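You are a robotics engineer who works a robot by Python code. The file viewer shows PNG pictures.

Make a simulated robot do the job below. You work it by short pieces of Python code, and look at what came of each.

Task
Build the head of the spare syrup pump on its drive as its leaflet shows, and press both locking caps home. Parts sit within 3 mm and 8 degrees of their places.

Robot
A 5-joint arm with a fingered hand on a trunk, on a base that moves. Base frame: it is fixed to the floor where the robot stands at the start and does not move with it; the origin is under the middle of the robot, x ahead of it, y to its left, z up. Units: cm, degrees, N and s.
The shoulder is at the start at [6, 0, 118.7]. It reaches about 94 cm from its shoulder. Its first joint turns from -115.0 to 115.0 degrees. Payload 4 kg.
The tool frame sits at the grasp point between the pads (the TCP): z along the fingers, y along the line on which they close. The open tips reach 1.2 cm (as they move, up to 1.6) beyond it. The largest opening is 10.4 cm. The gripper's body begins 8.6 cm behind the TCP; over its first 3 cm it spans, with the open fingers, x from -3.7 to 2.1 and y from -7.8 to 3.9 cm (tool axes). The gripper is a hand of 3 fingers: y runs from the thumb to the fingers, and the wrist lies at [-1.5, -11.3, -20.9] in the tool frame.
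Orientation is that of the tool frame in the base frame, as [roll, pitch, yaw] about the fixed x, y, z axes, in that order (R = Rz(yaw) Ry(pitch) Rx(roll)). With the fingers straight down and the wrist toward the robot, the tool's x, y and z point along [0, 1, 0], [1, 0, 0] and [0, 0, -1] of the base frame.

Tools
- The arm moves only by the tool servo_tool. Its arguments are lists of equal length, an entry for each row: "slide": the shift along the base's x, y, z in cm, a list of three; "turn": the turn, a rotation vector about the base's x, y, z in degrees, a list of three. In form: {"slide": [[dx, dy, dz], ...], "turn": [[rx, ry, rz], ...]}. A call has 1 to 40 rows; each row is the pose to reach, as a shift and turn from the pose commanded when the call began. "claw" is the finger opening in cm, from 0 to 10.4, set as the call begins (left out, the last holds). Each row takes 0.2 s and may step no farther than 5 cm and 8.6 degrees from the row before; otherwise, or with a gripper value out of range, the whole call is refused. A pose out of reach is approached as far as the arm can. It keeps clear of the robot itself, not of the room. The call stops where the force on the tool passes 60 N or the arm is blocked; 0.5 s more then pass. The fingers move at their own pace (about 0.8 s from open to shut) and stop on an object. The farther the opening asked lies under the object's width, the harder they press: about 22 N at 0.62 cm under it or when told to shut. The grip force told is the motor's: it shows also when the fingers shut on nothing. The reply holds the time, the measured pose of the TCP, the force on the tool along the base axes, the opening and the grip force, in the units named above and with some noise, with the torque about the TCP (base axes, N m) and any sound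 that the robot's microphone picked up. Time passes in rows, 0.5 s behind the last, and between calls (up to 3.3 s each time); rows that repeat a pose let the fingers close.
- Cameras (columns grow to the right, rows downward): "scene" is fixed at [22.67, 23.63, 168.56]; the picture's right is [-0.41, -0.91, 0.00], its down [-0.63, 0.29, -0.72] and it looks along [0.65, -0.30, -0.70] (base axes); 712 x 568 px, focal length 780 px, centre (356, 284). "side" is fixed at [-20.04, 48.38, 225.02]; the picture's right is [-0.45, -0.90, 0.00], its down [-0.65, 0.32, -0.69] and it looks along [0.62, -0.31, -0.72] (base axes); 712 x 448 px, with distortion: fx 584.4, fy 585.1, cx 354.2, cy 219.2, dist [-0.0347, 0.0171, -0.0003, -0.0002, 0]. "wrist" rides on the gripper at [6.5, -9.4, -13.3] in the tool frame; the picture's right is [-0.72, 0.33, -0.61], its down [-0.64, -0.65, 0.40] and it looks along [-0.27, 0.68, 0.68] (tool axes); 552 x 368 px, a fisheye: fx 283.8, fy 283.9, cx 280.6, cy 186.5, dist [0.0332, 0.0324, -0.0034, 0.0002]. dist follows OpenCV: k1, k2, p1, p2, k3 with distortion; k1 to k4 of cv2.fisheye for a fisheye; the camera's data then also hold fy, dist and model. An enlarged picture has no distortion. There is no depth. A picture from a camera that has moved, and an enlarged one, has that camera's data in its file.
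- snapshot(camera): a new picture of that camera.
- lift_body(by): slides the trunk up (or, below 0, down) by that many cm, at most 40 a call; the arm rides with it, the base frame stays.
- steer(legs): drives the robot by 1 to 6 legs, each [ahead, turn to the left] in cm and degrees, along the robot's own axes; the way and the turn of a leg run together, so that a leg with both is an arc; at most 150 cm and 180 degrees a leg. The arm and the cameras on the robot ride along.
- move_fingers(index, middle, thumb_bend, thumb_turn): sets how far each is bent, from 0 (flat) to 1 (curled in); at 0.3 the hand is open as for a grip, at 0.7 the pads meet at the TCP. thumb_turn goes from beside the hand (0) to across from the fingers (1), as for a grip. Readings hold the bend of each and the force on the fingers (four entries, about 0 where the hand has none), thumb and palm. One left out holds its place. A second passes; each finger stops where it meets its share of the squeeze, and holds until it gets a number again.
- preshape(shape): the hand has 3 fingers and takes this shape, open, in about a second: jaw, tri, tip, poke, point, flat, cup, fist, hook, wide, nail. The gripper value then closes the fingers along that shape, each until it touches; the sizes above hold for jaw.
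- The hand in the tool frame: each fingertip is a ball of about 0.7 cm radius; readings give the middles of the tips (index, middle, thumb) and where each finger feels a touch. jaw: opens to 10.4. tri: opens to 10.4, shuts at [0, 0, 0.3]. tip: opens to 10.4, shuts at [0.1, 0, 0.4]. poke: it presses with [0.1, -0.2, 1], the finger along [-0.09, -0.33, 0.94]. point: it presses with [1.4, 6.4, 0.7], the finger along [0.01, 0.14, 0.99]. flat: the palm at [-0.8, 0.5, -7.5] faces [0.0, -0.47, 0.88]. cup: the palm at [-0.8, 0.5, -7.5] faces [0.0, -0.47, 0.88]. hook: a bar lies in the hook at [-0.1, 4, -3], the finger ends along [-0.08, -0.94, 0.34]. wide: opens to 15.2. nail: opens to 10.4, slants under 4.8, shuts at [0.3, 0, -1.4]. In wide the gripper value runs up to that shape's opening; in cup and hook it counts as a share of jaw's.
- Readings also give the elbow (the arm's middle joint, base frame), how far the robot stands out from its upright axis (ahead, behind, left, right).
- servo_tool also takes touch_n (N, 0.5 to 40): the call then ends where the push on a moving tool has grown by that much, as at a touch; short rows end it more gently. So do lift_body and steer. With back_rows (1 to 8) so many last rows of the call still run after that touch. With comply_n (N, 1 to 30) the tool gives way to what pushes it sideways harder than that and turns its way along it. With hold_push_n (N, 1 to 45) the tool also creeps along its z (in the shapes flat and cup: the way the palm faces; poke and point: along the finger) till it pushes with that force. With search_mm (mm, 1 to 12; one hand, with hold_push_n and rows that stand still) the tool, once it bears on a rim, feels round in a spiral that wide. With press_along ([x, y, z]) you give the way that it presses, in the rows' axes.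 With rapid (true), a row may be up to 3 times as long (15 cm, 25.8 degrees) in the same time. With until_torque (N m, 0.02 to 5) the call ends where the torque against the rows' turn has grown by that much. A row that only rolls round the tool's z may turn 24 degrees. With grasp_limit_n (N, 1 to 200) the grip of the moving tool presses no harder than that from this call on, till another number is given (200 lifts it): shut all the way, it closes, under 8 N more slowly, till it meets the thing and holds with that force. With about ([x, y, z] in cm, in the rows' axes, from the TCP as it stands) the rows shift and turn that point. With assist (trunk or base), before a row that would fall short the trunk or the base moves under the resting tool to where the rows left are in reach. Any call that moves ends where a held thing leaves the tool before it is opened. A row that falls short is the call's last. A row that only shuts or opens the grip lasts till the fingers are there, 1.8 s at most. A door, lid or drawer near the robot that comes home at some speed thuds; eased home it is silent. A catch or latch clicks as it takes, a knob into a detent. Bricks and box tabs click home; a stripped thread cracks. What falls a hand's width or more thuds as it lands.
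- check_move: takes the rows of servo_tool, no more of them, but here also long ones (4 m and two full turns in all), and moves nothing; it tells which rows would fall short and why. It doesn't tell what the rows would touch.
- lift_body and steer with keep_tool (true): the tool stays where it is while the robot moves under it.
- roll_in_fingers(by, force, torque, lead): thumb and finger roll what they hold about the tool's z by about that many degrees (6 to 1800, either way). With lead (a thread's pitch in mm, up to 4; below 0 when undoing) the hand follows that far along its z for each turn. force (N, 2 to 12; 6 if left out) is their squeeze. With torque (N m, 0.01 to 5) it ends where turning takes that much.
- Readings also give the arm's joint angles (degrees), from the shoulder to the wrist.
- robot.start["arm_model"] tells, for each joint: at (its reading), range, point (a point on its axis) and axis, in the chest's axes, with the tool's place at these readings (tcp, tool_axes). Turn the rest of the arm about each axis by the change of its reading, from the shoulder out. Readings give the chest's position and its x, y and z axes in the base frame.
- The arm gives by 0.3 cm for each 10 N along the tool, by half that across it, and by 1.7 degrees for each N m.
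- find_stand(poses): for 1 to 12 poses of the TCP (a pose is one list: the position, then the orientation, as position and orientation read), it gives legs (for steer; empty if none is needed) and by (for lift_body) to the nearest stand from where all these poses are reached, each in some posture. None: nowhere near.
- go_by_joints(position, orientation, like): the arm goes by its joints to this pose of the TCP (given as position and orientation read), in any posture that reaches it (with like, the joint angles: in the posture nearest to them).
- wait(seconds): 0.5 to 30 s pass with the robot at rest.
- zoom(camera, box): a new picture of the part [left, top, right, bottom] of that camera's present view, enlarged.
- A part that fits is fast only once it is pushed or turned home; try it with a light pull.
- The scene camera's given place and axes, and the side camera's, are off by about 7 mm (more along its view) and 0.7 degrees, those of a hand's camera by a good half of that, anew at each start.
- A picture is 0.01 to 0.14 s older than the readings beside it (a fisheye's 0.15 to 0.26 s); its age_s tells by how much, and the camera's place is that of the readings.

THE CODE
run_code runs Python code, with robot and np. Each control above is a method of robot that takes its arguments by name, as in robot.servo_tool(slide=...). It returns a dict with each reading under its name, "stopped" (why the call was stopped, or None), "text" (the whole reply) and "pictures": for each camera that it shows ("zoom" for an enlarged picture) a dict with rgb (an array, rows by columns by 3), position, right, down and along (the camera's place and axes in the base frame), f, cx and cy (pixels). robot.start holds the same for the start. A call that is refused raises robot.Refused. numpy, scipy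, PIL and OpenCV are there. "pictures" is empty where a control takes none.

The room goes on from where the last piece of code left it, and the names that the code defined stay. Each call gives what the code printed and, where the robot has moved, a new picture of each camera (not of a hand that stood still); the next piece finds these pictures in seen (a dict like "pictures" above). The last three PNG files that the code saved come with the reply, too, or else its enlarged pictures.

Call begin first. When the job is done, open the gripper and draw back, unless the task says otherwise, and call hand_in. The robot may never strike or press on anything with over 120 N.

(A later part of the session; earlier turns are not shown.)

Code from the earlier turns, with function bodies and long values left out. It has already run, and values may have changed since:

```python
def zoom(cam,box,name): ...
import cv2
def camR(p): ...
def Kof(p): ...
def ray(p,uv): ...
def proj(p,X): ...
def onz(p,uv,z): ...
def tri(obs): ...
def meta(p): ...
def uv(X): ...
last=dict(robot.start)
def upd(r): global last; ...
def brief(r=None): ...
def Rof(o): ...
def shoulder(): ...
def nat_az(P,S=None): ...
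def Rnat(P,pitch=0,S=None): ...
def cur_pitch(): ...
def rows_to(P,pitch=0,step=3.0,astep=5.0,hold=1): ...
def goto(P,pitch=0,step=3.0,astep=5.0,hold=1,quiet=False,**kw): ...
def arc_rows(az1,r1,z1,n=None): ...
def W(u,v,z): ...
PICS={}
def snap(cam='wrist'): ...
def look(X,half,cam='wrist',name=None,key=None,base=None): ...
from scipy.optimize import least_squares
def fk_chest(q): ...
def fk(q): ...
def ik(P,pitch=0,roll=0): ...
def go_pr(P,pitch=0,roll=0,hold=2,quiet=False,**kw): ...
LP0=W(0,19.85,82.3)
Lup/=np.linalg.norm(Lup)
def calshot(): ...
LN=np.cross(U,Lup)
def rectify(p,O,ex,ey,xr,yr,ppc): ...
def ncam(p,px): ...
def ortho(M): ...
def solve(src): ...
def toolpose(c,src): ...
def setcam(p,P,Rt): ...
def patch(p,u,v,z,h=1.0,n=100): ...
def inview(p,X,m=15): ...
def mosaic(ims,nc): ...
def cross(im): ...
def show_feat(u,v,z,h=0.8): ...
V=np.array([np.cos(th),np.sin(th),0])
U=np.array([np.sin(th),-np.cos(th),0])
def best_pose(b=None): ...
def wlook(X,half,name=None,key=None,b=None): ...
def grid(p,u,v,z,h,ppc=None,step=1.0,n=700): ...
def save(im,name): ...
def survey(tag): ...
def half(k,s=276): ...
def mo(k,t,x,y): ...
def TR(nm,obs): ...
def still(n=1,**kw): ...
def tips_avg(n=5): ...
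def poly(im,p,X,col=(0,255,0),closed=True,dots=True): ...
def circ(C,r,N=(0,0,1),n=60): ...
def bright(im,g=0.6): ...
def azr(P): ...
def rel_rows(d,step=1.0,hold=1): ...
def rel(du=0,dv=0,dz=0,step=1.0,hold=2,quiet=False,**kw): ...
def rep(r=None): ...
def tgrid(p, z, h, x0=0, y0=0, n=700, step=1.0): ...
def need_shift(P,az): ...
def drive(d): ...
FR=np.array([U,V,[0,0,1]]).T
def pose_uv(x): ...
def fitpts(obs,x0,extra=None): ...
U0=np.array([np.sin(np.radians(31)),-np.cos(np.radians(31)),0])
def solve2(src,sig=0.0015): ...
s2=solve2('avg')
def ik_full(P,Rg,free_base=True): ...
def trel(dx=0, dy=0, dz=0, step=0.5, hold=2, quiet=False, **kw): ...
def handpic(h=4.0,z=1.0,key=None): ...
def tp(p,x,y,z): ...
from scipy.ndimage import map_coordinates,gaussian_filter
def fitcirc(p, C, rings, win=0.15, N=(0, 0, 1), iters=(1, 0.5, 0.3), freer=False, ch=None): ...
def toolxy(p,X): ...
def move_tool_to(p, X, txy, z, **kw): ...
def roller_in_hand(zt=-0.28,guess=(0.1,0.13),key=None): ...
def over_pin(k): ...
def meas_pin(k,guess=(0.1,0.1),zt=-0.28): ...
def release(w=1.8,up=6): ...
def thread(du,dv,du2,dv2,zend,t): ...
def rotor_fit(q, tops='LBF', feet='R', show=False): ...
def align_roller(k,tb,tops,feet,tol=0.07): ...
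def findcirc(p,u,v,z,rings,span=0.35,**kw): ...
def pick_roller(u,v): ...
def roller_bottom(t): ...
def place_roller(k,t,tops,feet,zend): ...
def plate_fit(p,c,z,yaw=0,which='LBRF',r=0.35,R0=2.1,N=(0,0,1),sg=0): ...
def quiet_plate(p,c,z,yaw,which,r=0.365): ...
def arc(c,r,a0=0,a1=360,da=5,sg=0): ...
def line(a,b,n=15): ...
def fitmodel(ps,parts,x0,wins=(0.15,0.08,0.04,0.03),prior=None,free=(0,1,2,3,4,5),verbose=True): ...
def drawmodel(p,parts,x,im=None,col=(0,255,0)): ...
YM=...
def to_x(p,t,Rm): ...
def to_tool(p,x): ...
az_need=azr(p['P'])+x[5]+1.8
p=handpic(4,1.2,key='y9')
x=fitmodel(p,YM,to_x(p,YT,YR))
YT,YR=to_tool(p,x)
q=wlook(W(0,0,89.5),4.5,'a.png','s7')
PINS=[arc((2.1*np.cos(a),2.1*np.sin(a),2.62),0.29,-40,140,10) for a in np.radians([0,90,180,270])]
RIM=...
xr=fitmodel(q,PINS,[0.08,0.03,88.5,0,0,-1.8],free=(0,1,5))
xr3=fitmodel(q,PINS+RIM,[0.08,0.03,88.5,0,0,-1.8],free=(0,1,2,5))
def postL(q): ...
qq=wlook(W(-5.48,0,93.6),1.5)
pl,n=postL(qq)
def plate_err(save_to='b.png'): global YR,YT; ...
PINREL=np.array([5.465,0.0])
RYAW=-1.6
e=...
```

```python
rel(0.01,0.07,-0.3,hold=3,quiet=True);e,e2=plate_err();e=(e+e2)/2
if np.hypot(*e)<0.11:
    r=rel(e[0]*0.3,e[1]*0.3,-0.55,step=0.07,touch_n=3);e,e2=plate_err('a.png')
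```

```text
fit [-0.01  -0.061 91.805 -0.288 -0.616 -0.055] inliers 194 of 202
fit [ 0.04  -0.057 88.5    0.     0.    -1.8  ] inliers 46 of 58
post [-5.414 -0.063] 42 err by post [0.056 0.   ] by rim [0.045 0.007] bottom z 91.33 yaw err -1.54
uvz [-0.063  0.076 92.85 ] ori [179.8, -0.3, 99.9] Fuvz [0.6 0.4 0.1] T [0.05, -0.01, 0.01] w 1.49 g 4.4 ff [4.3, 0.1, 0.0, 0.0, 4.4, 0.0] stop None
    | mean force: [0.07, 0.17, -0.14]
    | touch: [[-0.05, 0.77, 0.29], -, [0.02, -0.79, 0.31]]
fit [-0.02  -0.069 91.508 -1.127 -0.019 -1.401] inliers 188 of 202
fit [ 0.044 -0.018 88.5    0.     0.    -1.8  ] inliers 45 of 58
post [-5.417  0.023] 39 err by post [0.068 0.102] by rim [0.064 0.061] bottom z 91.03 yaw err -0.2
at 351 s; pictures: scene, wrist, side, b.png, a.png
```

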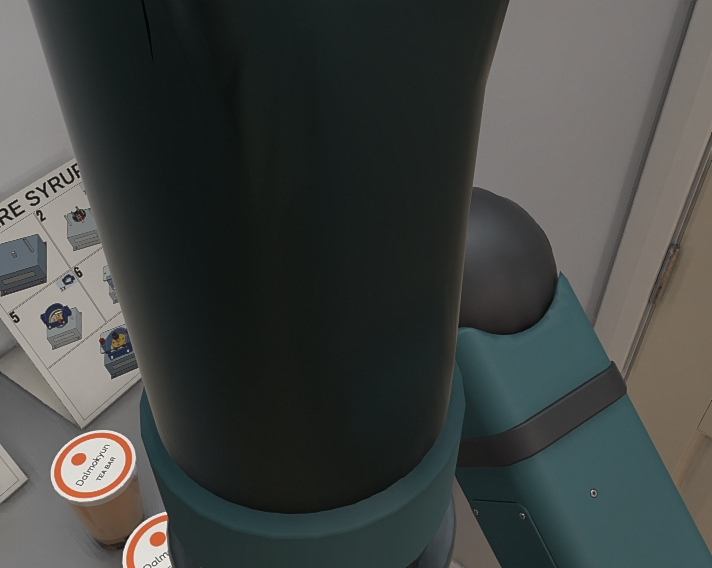

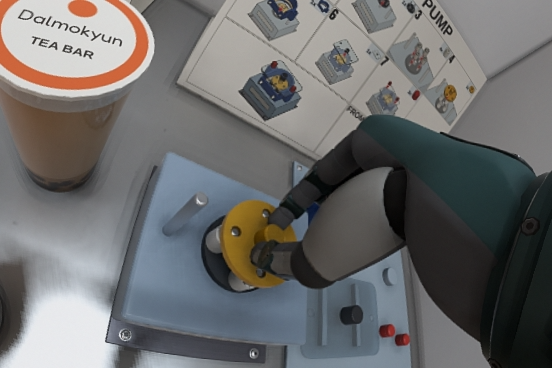

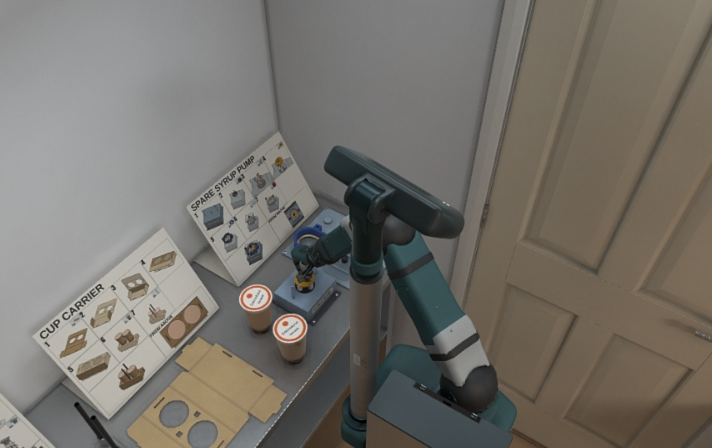

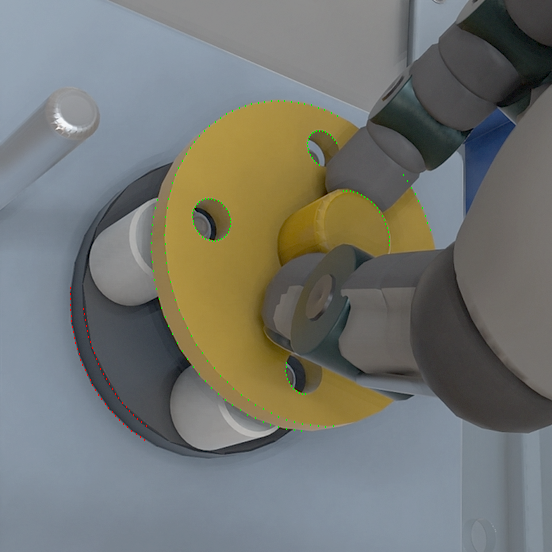

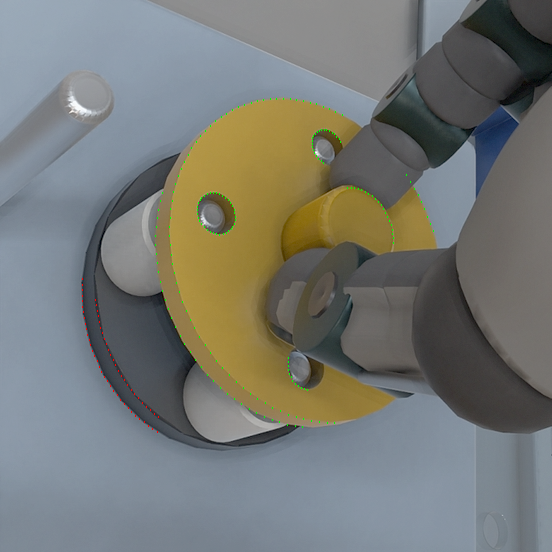

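```python
r=rel(0.03,0.03,-0.4,step=0.08,touch_n=3)
release(2.5)
go_pr(W(2,1,99),hold=3,quiet=True)
q=wlook(W(0,0,90),4.5,None,'s8')
YF=[arc((2.1*np.cos(a),2.1*np.sin(a),0),0.365,150,300,da=10) for a in np.radians([0,90,180,270])]+[arc((0,0,0),2.94,0,360,3),arc((0,0,-0.48),2.94,175,270,3),arc((0,0,1.22),0.75,-30,120,6)]
x=fitmodel(q,YF,[0,0,90.7,0,0,-1.5],wins=(0.2,0.12,0.06,0.03,0.03));fitmodel(q,RIM[:2],[0.05,0.03,88.5,0,0,-1.8],free=(0,1));save(drawmodel(q,YF,x),'a.png');look(W(0,0,90),6,cam='side',name='b.png')
```

```text
uvz [-0.084 -0.04  92.17 ] ori [179.9, -0.2, 99.6] Fuvz [0.1 0.4 0.4] T [0.03, -0.02, -0.01] w 1.5 g 5.1 ff [4.2, 0.1, 0.0, 0.0, 4.4, 0.0] stop None
    | mean force: [0.38, -0.06, -0.12]
    | touch: [[-0.02, 0.77, 0.28], -, [0.03, -0.82, 0.28]]
uvz [-0.089  0.091 98.23 ] ori [179.8, -0.2, 99.7] Fuvz [ 0.2 -0.1  0.4] T [-0.01, 0.0, -0.01] w 2.41 g 0.1 ff [0.0, 0.0, 0.0, 0.0, 0.0, 0.0] stop None
    | mean force: [-0.15, -0.26, -0.03]
fit [ 0.035 -0.014 90.835  0.077  0.173 -0.189] inliers 225 of 237
fit [ 0.057 -0.041 88.5    0.     0.    -1.8  ] inliers 58 of 58
at 358 s; pictures: scene, wrist, side, a.png, b.png
```

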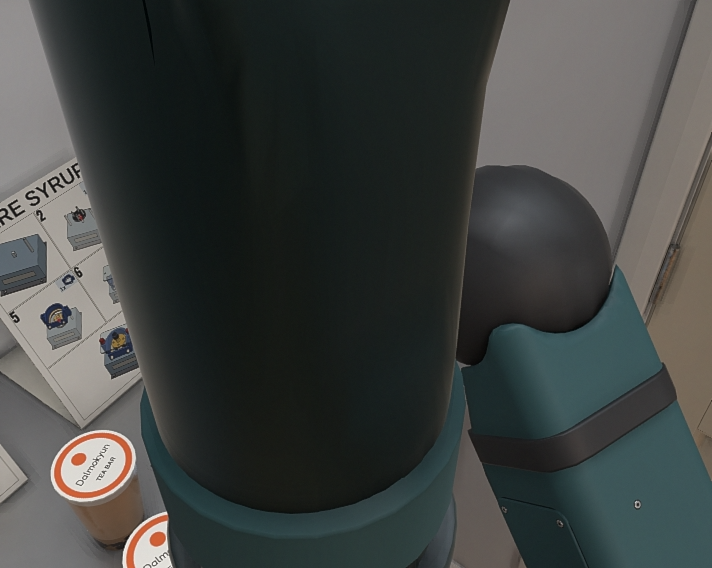

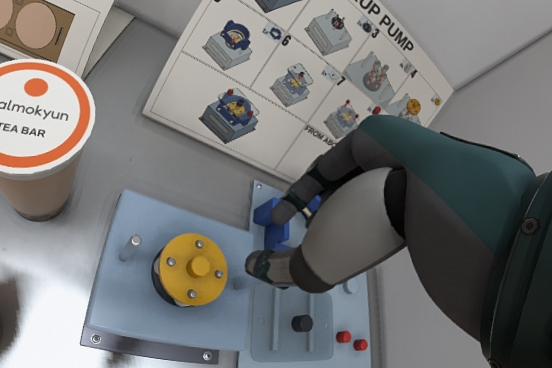

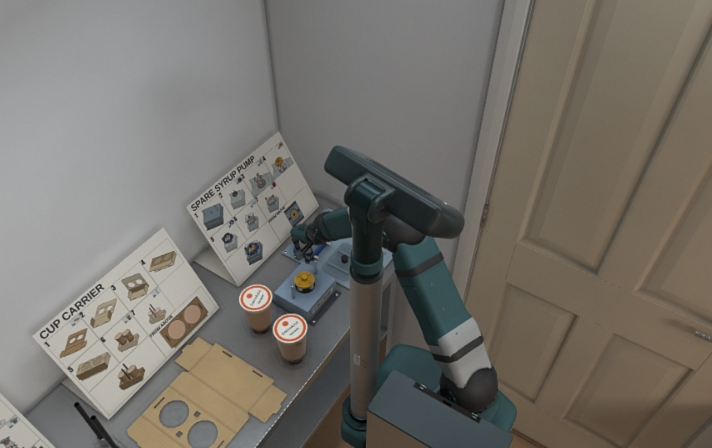

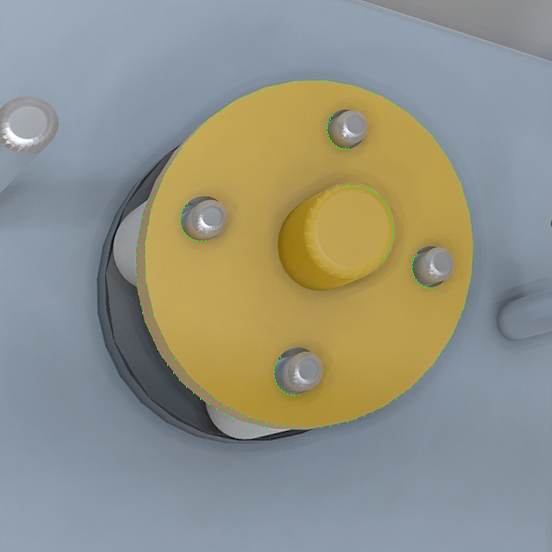

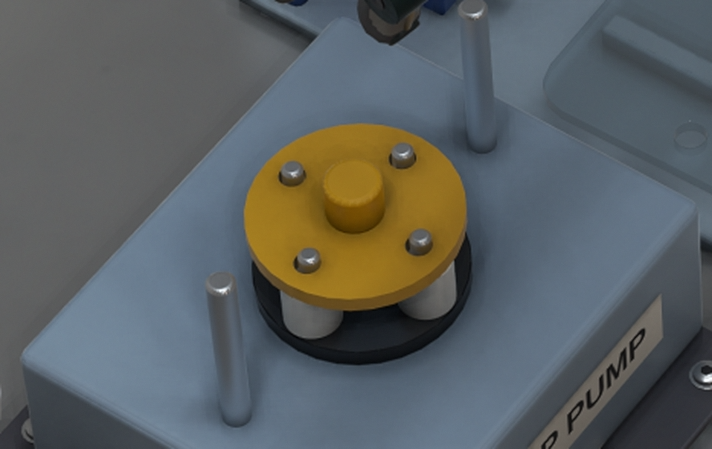

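```python
go_pr(W(-8,4,102),hold=0,quiet=True) if False else go_pr(W(-4,3,103),hold=0,quiet=True)
drive(10.0-uv(shoulder())[0])
upd(robot.preshape(shape='tri'));print(azr(W(16.5,11.3,0)))
go_pr(W(24,16,100),hold=3,quiet=True);pa=wlook(W(16.5,10.5,85),8.5,'a.png','hou5')
go_pr(W(16.5,11,96),hold=3,quiet=True);pb=wlook(W(16.5,10.5,85),8.5,'b.png','hou6')
go_pr(W(22,2,93),hold=3,quiet=True);pc=wlook(W(16.5,10.5,85),8.5,'c.png','hou7')
```

```text
uvz [ 25.637   3.556 102.99 ] ori [179.9, -0.1, 104.0] Fuvz [0.4 0.5 0.3] T [-0.04, -0.01, -0.02] w 2.41 g 0.1 ff [0.0, 0.0, 0.0, 0.0, 0.0, 0.0] stop None
base [32.84, -17.74, -59.4] shoulder [  9.939 -57.203 118.63 ]
6.71948717046725
at 370 s; pictures: scene, wrist, side, a.png, b.png, c.png
```

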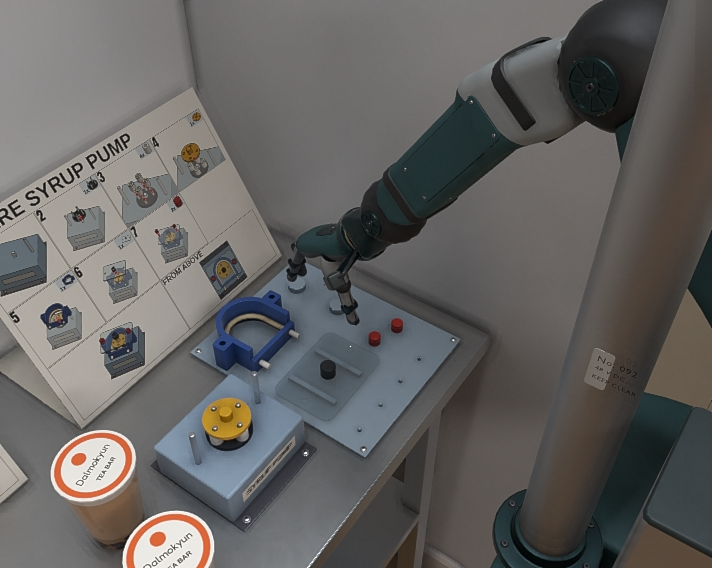

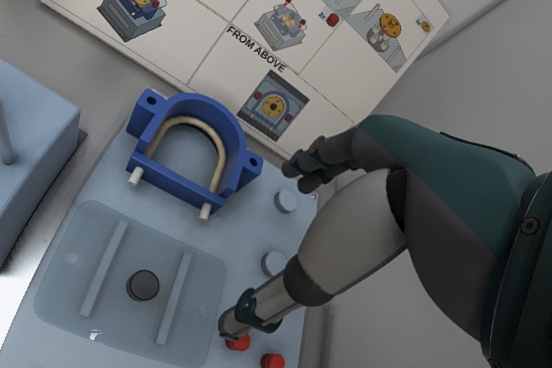

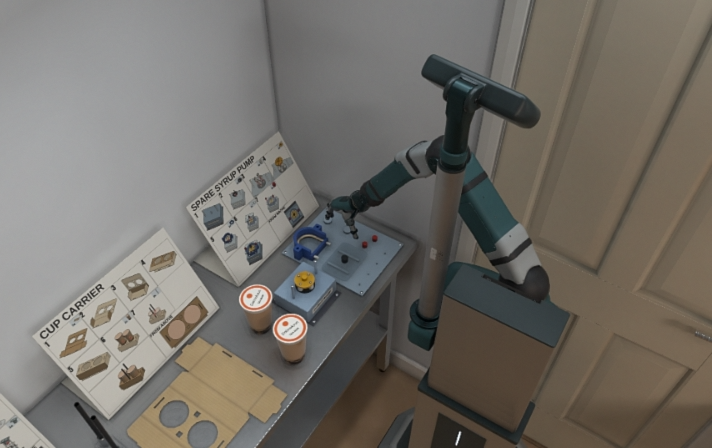

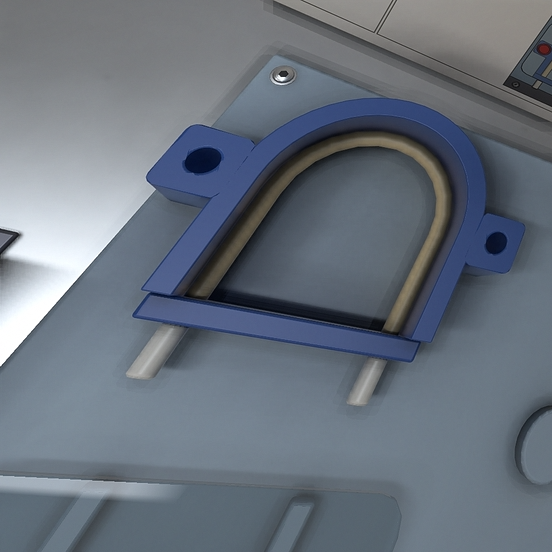

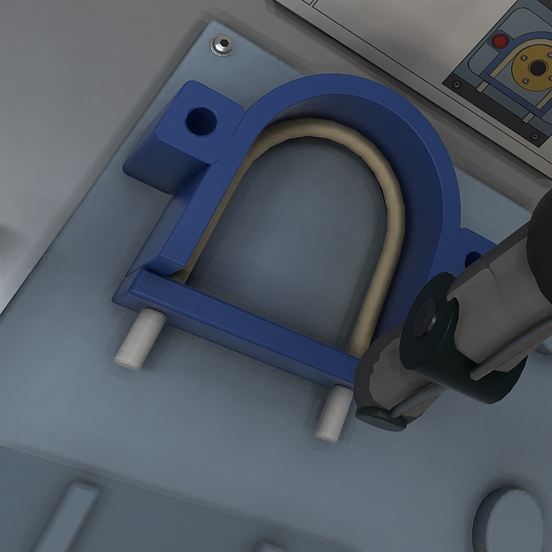

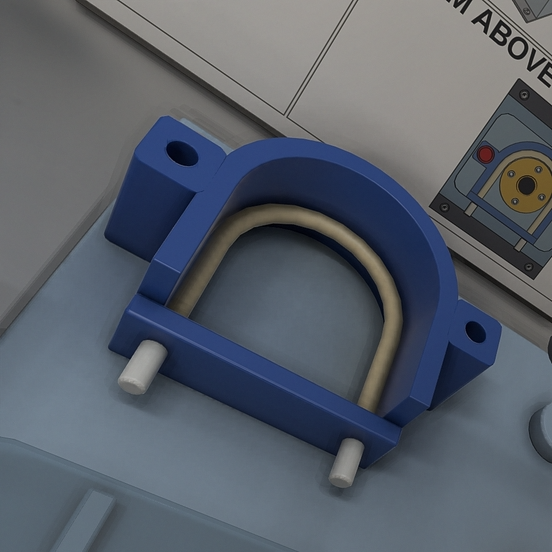

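```python
TR('holeL',[(pa,(202,160)),(pb,(201,121)),(pc,(182,153))]);TR('holeR',[(pa,(496,243)),(pc,(476,331))])
TR('bar top FL',[(pa,(133,316)),(pb,(128,291)),(pc,(126,311))]);TR('bar top FR',[(pa,(411,361)),(pc,(396,444))]);TR('bar top BL',[(pa,(150,293)),(pb,(141,269)),(pc,(137,293))])
TR('wall top FL',[(pa,(141,289)),(pb,(161,254)),(pc,(152,259))]);TR('wall top FR',[(pa,(433,342)),(pc,(424,405))])
TR('tube endL',[(pa,(138,377)),(pb,(127,364)),(pc,(130,384))]);TR('tube endR',[(pa,(355,404)),(pb,(327,437)),(pc,(341,480))])
TR('bar bottom FL',[(pb,(111,302)),(pc,(108,347))]);TR('ear bottom',[(pb,(122,170)),(pc,(104,235))])
Nl=LN+s2.x[6]*U0+s2.x[7]*Lup;Ol=LP0+s2.x[8]*LN
for z in(83,86,90,95,100):
    X=W(16,0,z);print(z,'leaflet v',((Ol-X)@Nl)/(V@Nl))
save(np.hstack([grid(pa,16.5,11,86.9,7,n=700),grid(pb,16.5,11,86.9,7,n=700)]),'a.png')
```

```text
holeL [10.921 11.211 86.886] [0.035 0.044 0.027]
holeR [21.957 11.444 86.92 ] [0.008 0.008]
bar top FL [11.983  6.469 84.966] [0.026 0.059 0.036]
bar top FR [21.081  6.693 85.01 ] [0.011 0.011]
bar top BL [11.962  7.147 85.023] [0.041 0.077 0.04 ]
wall top FL [11.949  7.264 86.822] [0.022 0.027 0.01 ]
wall top FR [21.111  7.501 86.688] [0.111 0.111]
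tube endL [13.119  4.871 84.114] [0.028 0.038 0.021]
tube endR [19.967  5.008 84.127] [0.027 0.025 0.02 ]
bar bottom FL [11.971  6.347 82.833] [0.024 0.024]
ear bottom [ 9.997 10.074 82.707] [0.022 0.022]
83 leaflet v 19.471271514281085
86 leaflet v 21.199003084357404
90 leaflet v 23.502645177792502
95 leaflet v 26.382197794586368
100 leaflet v 29.261750411380238
at 370 s; pictures: a.png
```

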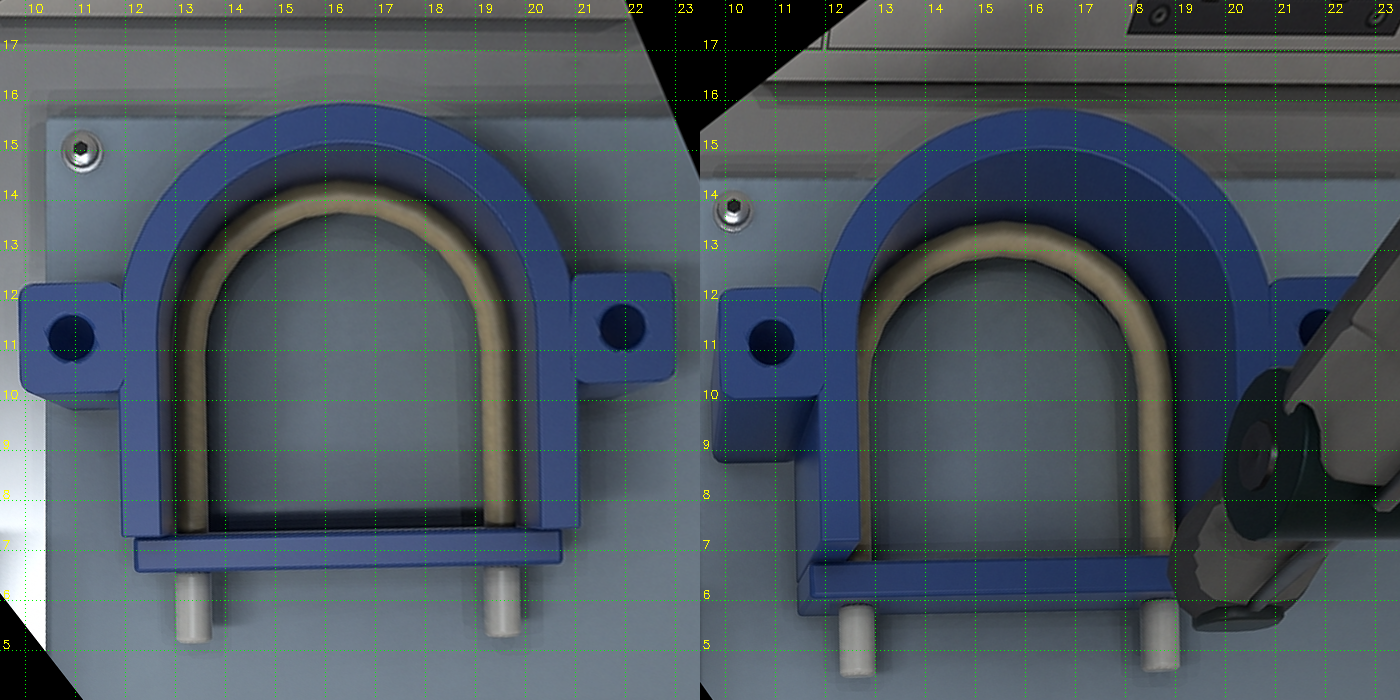

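```python
still(3,claw=9.3);print(tips_avg(2))
p=wlook(np.array(last['position'])+[0,0,2],9)
ps=look(np.array(last['position'])+[0,0,3],9,cam='scene',name='b.png')
def yz(p,x,P,Rt):
    im=bright(rectify(p,P+Rt[:,0]*x,Rt[:,1],-Rt[:,2],(-8,8-1e-6),(-2+1e-6,9),50)[0])
    for g in range(-8,8): im[::4,(g+8)*50]=(0,255,0);cv2.putText(im,str(g),((g+8)*50+2,12),0,0.4,(255,255,0),1)
    for g in range(-1,9): im[(9-g)*50,::4]=(0,255,0);cv2.putText(im,str(-g),(2,(9-g)*50-2),0,0.4,(255,255,0),1)
    return im
save(yz(p,0.9,p['P'],p['Rt']),'a.png')
```

```text
[[ 0.88  5.35  0.38]
 [-0.92  5.39  0.38]
 [-0.04 -5.47  0.24]]
at 374 s; pictures: scene, wrist, side, b.png, a.png
```

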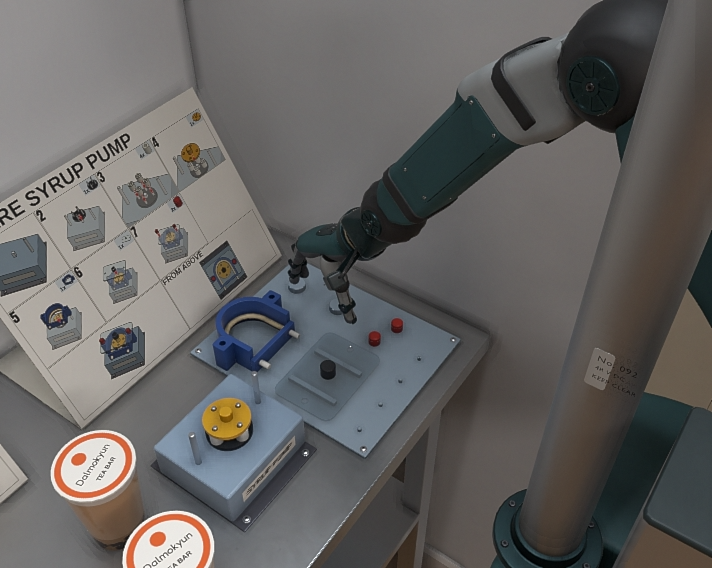

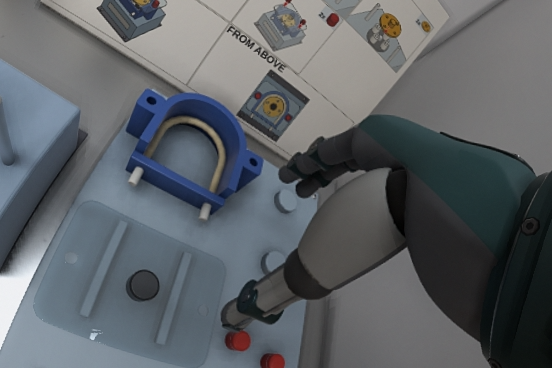

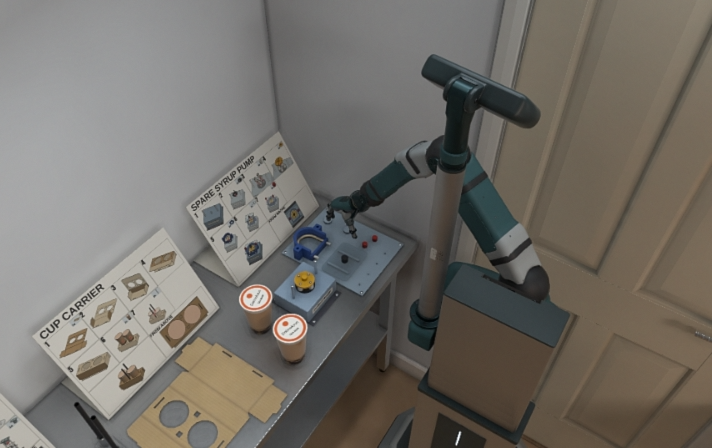

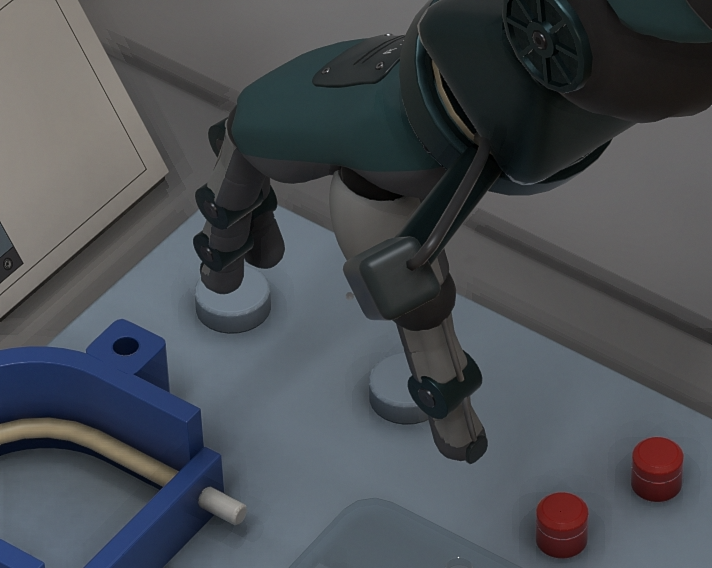

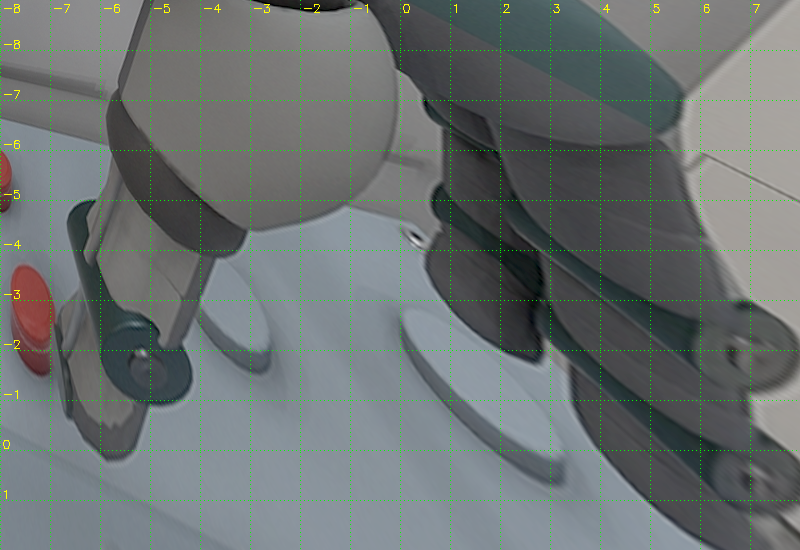

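```python
HM=[arc((0,0,0),4.58,20,160,3),arc((0,0,0),3.82,0,180,3),arc((-5.5,0,0),0.46,da=10),arc((5.5,0,0),0.46,da=10),line((-4.58,-1.4,0),(-4.58,-3.9,0)),line((-3.82,0,0),(-3.82,-3.9,0)),line((3.82,0,0),(3.82,-3.9,0)),line((-4.3,-4.78,-1.88),(4.3,-4.78,-1.88),25),line((-3.6,-4.02,-1.88),(3.6,-4.02,-1.88),25)]
xs=[fitmodel(p_,HM,[16.44,11.33,86.9,0,0,1.2],wins=(0.12,0.06,0.04,0.03),free=(0,1,2,5)) for p_ in(pa,pb,pc)]
xh=np.mean(xs,0);save(np.hstack([drawmodel(p_,HM,x_) for p_,x_ in zip((pa,pc),(xs[0],xs[2]))]),'a.png')
o,M=pose_uv(xh);E1=o+M@[0,-4.8,-1.85];E2=o+M@[0,4.5,0];mid=(E1+E2)/2;ydir=(E2-E1)/np.linalg.norm(E2-E1)
def solve_h(x):
    q,e=ik(mid,x[0],x[1]);Rm=fk(q)[1].as_matrix();return np.array([Rm[:,1]@M[:,0],Rm[2,1]-np.sin(np.radians(10.5))])*50
sol=least_squares(solve_h,[10,-8],diff_step=1e-3);HP,HR=sol.x;RH=fk(ik(mid,HP,HR)[0])[1].as_matrix();print(HP,HR,FR.T@RH)
PH=mid+0.45*RH[:,2]+0.03*RH[:,1];print(uv(PH))
go_pr(W(18,8,96),hold=0,quiet=True,claw=10.4);go_pr(PH-7*RH[:,2],HP,HR,hold=0,quiet=True);go_pr(PH-3.2*RH[:,2],HP,HR,hold=3,step=1)
def hou_err(x0):
    p=wlook(W(*x0[:3])+[0,0,-1],8.0);x=fitmodel(p,HM,x0,wins=(0.25,0.12,0.06,0.03),free=(0,1,5));o,M=pose_uv(x)
    e1=toolxy(p,o+M@[0,-4.8,-1.85]);e2=toolxy(p,o+M@[0,4.5,0]);print('bar edge',e1,'wall edge',e2);save(drawmodel(p,HM,x),'b.png');return e1,e2
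e1,e2=hou_err(xh)
```

```text
fit [16.427 11.336 86.957  0.     0.     1.077] inliers 185 of 274
fit [16.422 11.268 86.864  0.     0.     0.954] inliers 158 of 274
fit [16.443 11.359 86.848  0.     0.     1.029] inliers 168 of 274
10.95581853980983 -8.917428876108891 [[-0.993 -0.018  0.114]
 [ 0.004  0.983  0.183]
 [-0.115  0.182 -0.976]]
[16.484 11.283 85.531]
t 377.0 pos [97.63, 5.72, 88.73] ori [169.3, 6.6, 120.0] F [-0.3, -1.1, -0.4] T [0.01, 0.03, -0.02] w 9.92 g 0.0 stop None
fit [16.521 11.315 86.89   0.     0.     0.754] inliers 148 of 274
bar edge [ 0.105 -4.698  2.873] wall edge [0.024 4.783 2.777]
at 377 s; pictures: scene, wrist, side, a.png, b.png
```

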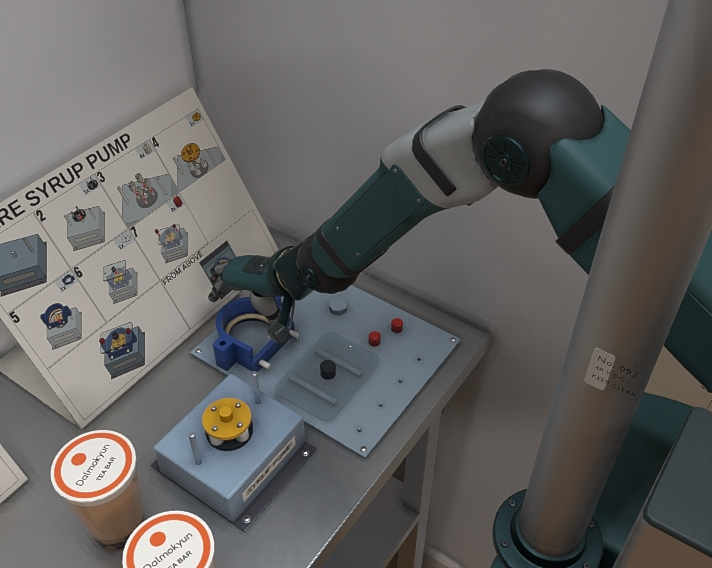

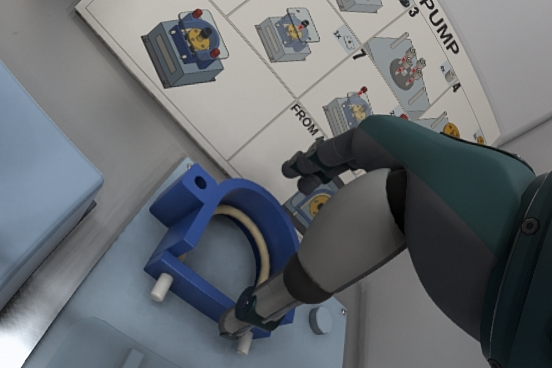

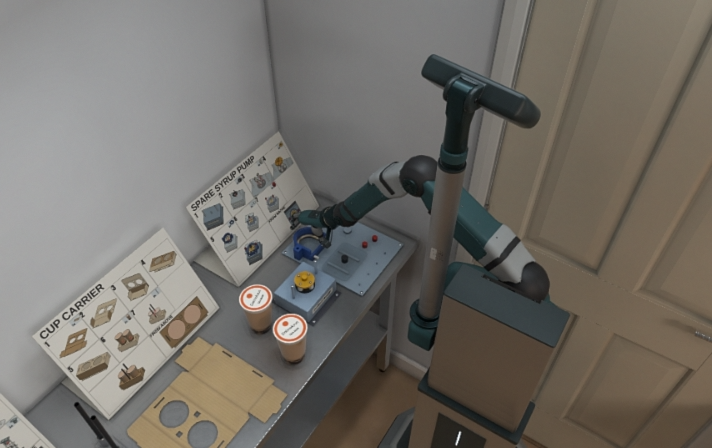

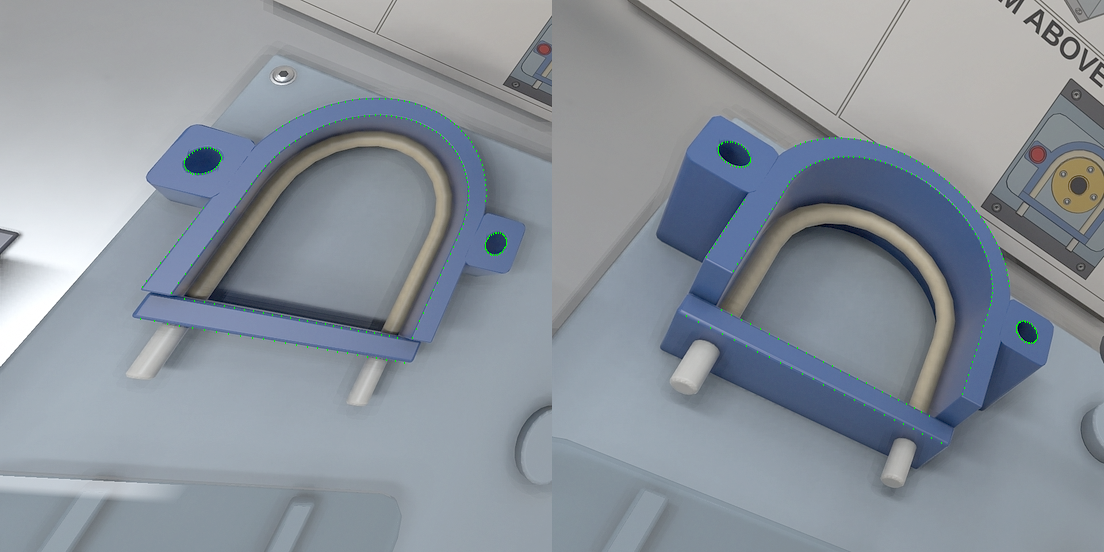

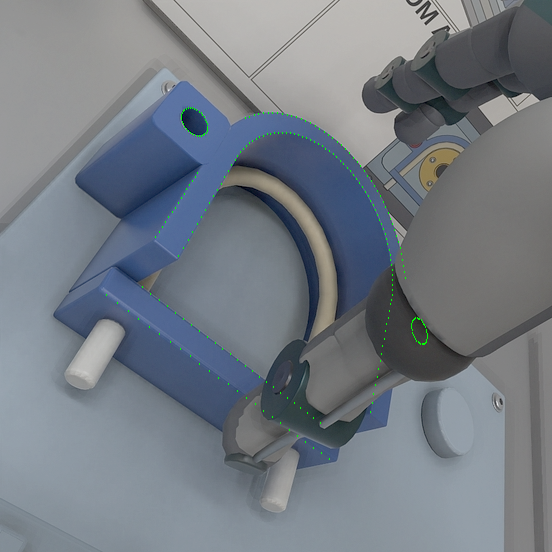

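```python
print(tips_avg(2),last['gripper_width'])
core=[arc((-5.5,0,0),0.46,da=10),arc((5.5,0,0),0.46,da=10),arc((0,0,-0.04),4.58,20,160,3)]
def into_model(p,x):
    # camera re-expressed so that the model sits at table origin (0,0,0)
    o,M=pose_uv(x);A=FR@M.T;q=dict(p);q['position']=W(0,0,0)+A@(p['position']-o)
    for k in('right','down','along'): q[k]=A@p[k]
    return q
pd=wlook(W(*xh[:3])+[0,0,-1],8.0)
vs=[]
for p_ in(pa,pc,PICS['hou1'],PICS['hou2'],PICS['hou4']):
    x_=fitmodel(p_,core,xh,wins=(0.2,0.1,0.05,0.03),free=(0,1,2,5));vs.append(into_model(p_,x_))
def refine(part,free,views=None):
    x=fitmodel(views or vs,[part],[0]*6,wins=(0.15,0.1,0.05,0.03),free=free,prior=([0]*6,[.1]*6));return (part[0]+x[:3],part[1])
HM2=[core[0],core[1],core[2],arc((0,0,-0.02),3.82,0,180,3)]
for part,fr in[(line((-4.58,-1.4,0),(-4.58,-3.8,0)),(0,2)),(line((-3.82,-0.2,0),(-3.82,-3.8,0)),(0,2)),(line((-4.3,-4.72,-1.85),(-0.5,-4.72,-1.85),25),(1,2)),(line((-3.6,-4.02,-1.85),(-0.5,-4.02,-1.85),25),(1,2)),(line((-6.55,-0.7,0),(-6.55,0.7,0)),(0,2)),(line((-6.2,1.05,0),(-5,1.05,0)),(1,2)),(line((-4.3,-4.75,-4.28),(-3.7,-4.75,-4.28),6),(1,2)),(line((-2.4,-4.75,-4.28),(-0.5,-4.75,-4.28),12),(1,2))]:
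    HM2.append(refine(part,fr))
x=fitmodel(pd,HM2,xh,wins=(0.2,0.1,0.05,0.03));save(drawmodel(pd,HM2,x),'a.png')
```

```text
[[ 0.88  5.87  0.27]
 [-0.99  5.9   0.47]
 [ 0.02 -5.91  0.17]] 9.92
fit [16.423 11.346 86.969  0.     0.     1.054] inliers 87 of 119
fit [16.444 11.291 86.941  0.     0.     1.08 ] inliers 102 of 119
fit [16.464 11.272 86.941  0.     0.     1.087] inliers 106 of 119
fit [16.603 11.315 87.044  0.     0.     1.166] inliers 114 of 119
fit [16.481 11.323 87.008  0.     0.     1.053] inliers 94 of 119
fit [-0.005  0.    -0.006  0.     0.     0.   ] inliers 75 of 75
fit [0.017 0.    0.02  0.    0.    0.   ] inliers 76 of 75
fit [ 0.    -0.004 -0.078  0.     0.     0.   ] inliers 127 of 125
Traceback (most recent call last):
  File "code84", line 14, in refine
    x=fitmodel(views or vs,[part],[0]*6,wins=(0.15,0.1,0.05,0.03),free=free,prior=([0]*6,[.1]*6));return (part[0]+x[:3],part[1])
  File "code73", line 25, in fitmodel
    so=least_squares(res,x[free],loss='cauchy',f_scale=0.012);x[free]=so.x
  File "code73", line 22, in res
    out=[((proj(p,o+Xm@M.T)-Sx)*nn).sum(1)/ppc for p,Xm,Sx,nn,ppc in data]
           ~~~~^^^^^^^^^^^^
  File "code4", line 22, in proj
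    u=u.reshape(-1,2); return u[0] if len(u)==1 else u
      ^^^^^^^^^
AttributeError: 'NoneType' object has no attribute 'reshape'
at 378 s; pictures: scene, wrist, side, 808_zoom.png
```

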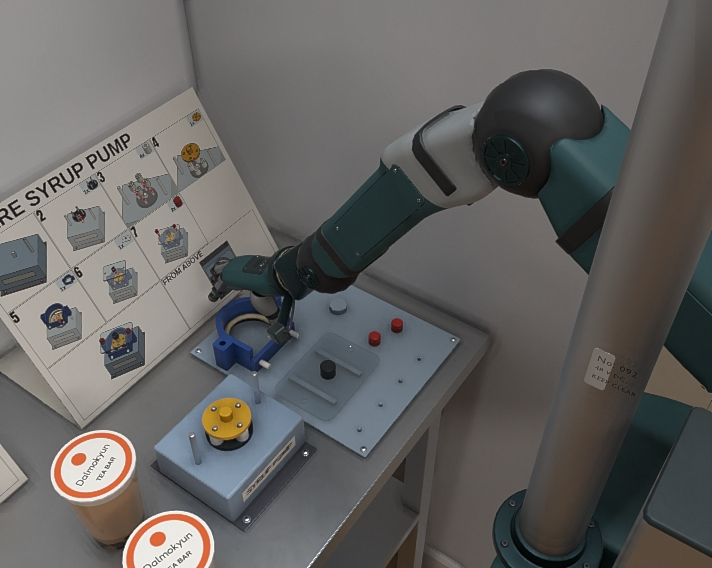

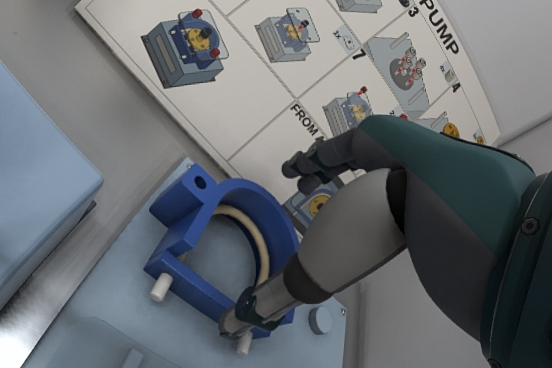

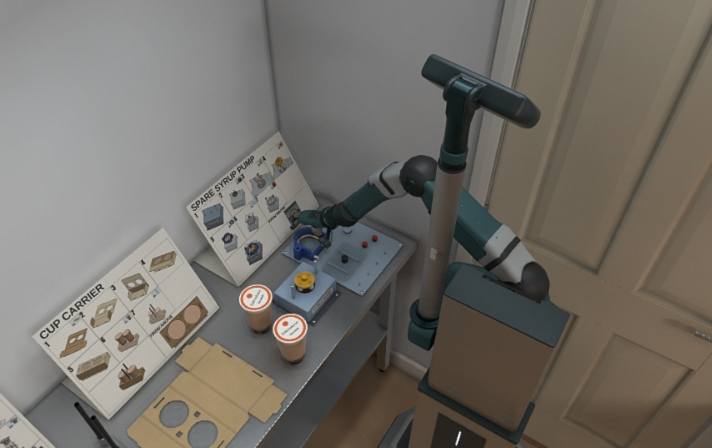

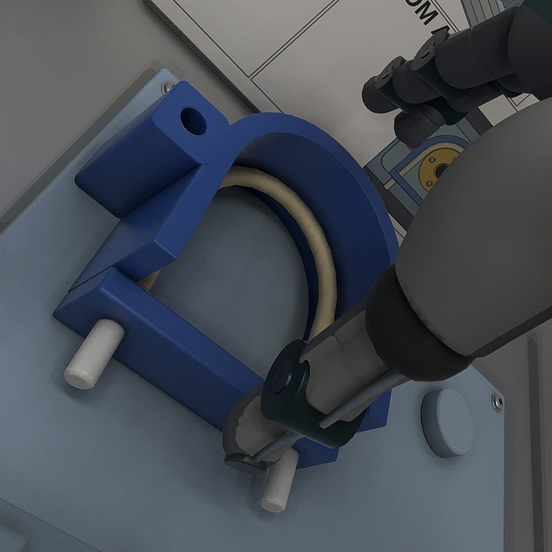

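```python
_proj=proj
def proj(p,X):
    if np.size(X)==0: return np.zeros((0,2))
    return _proj(p,X)
def snap_model(p,parts,x,w=0.12):
    o,M=pose_uv(x);g=gaussian_filter(p['rgb'].astype(float),(1,1,0));out=[]
    for X,Tn in parts:
        Xw=o+X@M.T;r=Xw-p['position'];n3=np.cross(Tn@M.T,r);n3/=np.linalg.norm(n3,axis=1)[:,None];s=np.linspace(-w,w,49)
        S=proj(p,(Xw[:,None,:]+n3[:,None,:]*s[None,:,None]).reshape(-1,3)).reshape(len(X),-1,2)
        v=np.stack([map_coordinates(g[...,c],[S[...,1],S[...,0]],order=1,mode='nearest') for c in range(3)],-1)
        d=np.linalg.norm(np.gradient(v,axis=1),axis=2);off=s[d.argmax(1)];med=np.median(off);ok=np.abs(off-med)<0.04
        print('   part',len(X),ok.sum(),round(med,3),end=';')
        if ok.mean()>0.5: out.append(((X+(n3*off[:,None])@M)[ok],Tn[ok]))
    print();return out
r=trel(0.06,0.07,3.25,step=0.4,touch_n=3.5)
HC=[arc((-5.5,0,0),0.46,da=10),arc((0,0,-0.04),4.58,105,160,2),line((-3.81,-0.5,0),(-3.81,-3.8,0)),line((-3.6,-4.04,-1.88),(-1,-4.04,-1.88),15)]
p=wlook(W(*xh[:3])+[0,0,-1.5]-2*U,7.0,key='hA');xA=fitmodel(p,HC,[16.46,11.3,86.96,0,0,1.07],wins=(0.25,0.12,0.06,0.03),free=(0,1))
o,M=pose_uv(xA);print(toolxy(p,o+M@[0,-4.75,-1.9]),toolxy(p,o+M@[0,4.5,0]))
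HX=HC+[arc((0,0,0),3.82,100,170,3),line((-6.55,-0.7,-4.33),(-6.55,0.7,-4.33),10),line((-6.5,1.0,-0.4),(-6.5,1.0,-4),15),line((-4.58,-1.8,-4.33),(-4.58,-4.5,-4.33),15),line((-4.4,-4.75,-4.33),(-3.9,-4.75,-4.33),5),line((-2.2,-4.75,-4.33),(-0.8,-4.75,-4.33),10),line((-3.82,-4.0,-0.2),(-3.82,-4.0,-1.3),8),line((-6.2,1.07,0),(-5,1.07,0),8)]
HG=snap_model(p,HX,xA);save(np.hstack([drawmodel(p,HX,xA),drawmodel(p,HG,xA)]),'a.png')
```

```text
uvz [16.457 11.605 85.37 ] ori [169.4, 6.6, 120.0] Fuvz [-0.  -0.4  0.5] T [-0.05, -0.01, 0.0] w 9.92 g 0.1 ff [0.1, 0.0, 0.1, 0.0, 0.3, 0.0] stop None
    | mean force: [-0.02, -0.23, -0.27]
fit [16.472 11.279 86.96   0.     0.     1.07 ] inliers 72 of 94
[-0.055 -4.992 -0.607] [-0.077  4.45  -0.775]
   part 36 36 0.01;   part 28 28 0.0;   part 15 14 -0.005;   part 15 15 0.045;   part 24 21 0.03;   part 10 10 0.005;   part 15 13 -0.02;   part 15 15 -0.03;   part 5 5 0.0;   part 10 10 0.005;   part 8 8 -0.007;   part 8 8 0.02;
at 380 s; pictures: scene, wrist, side, a.png
```

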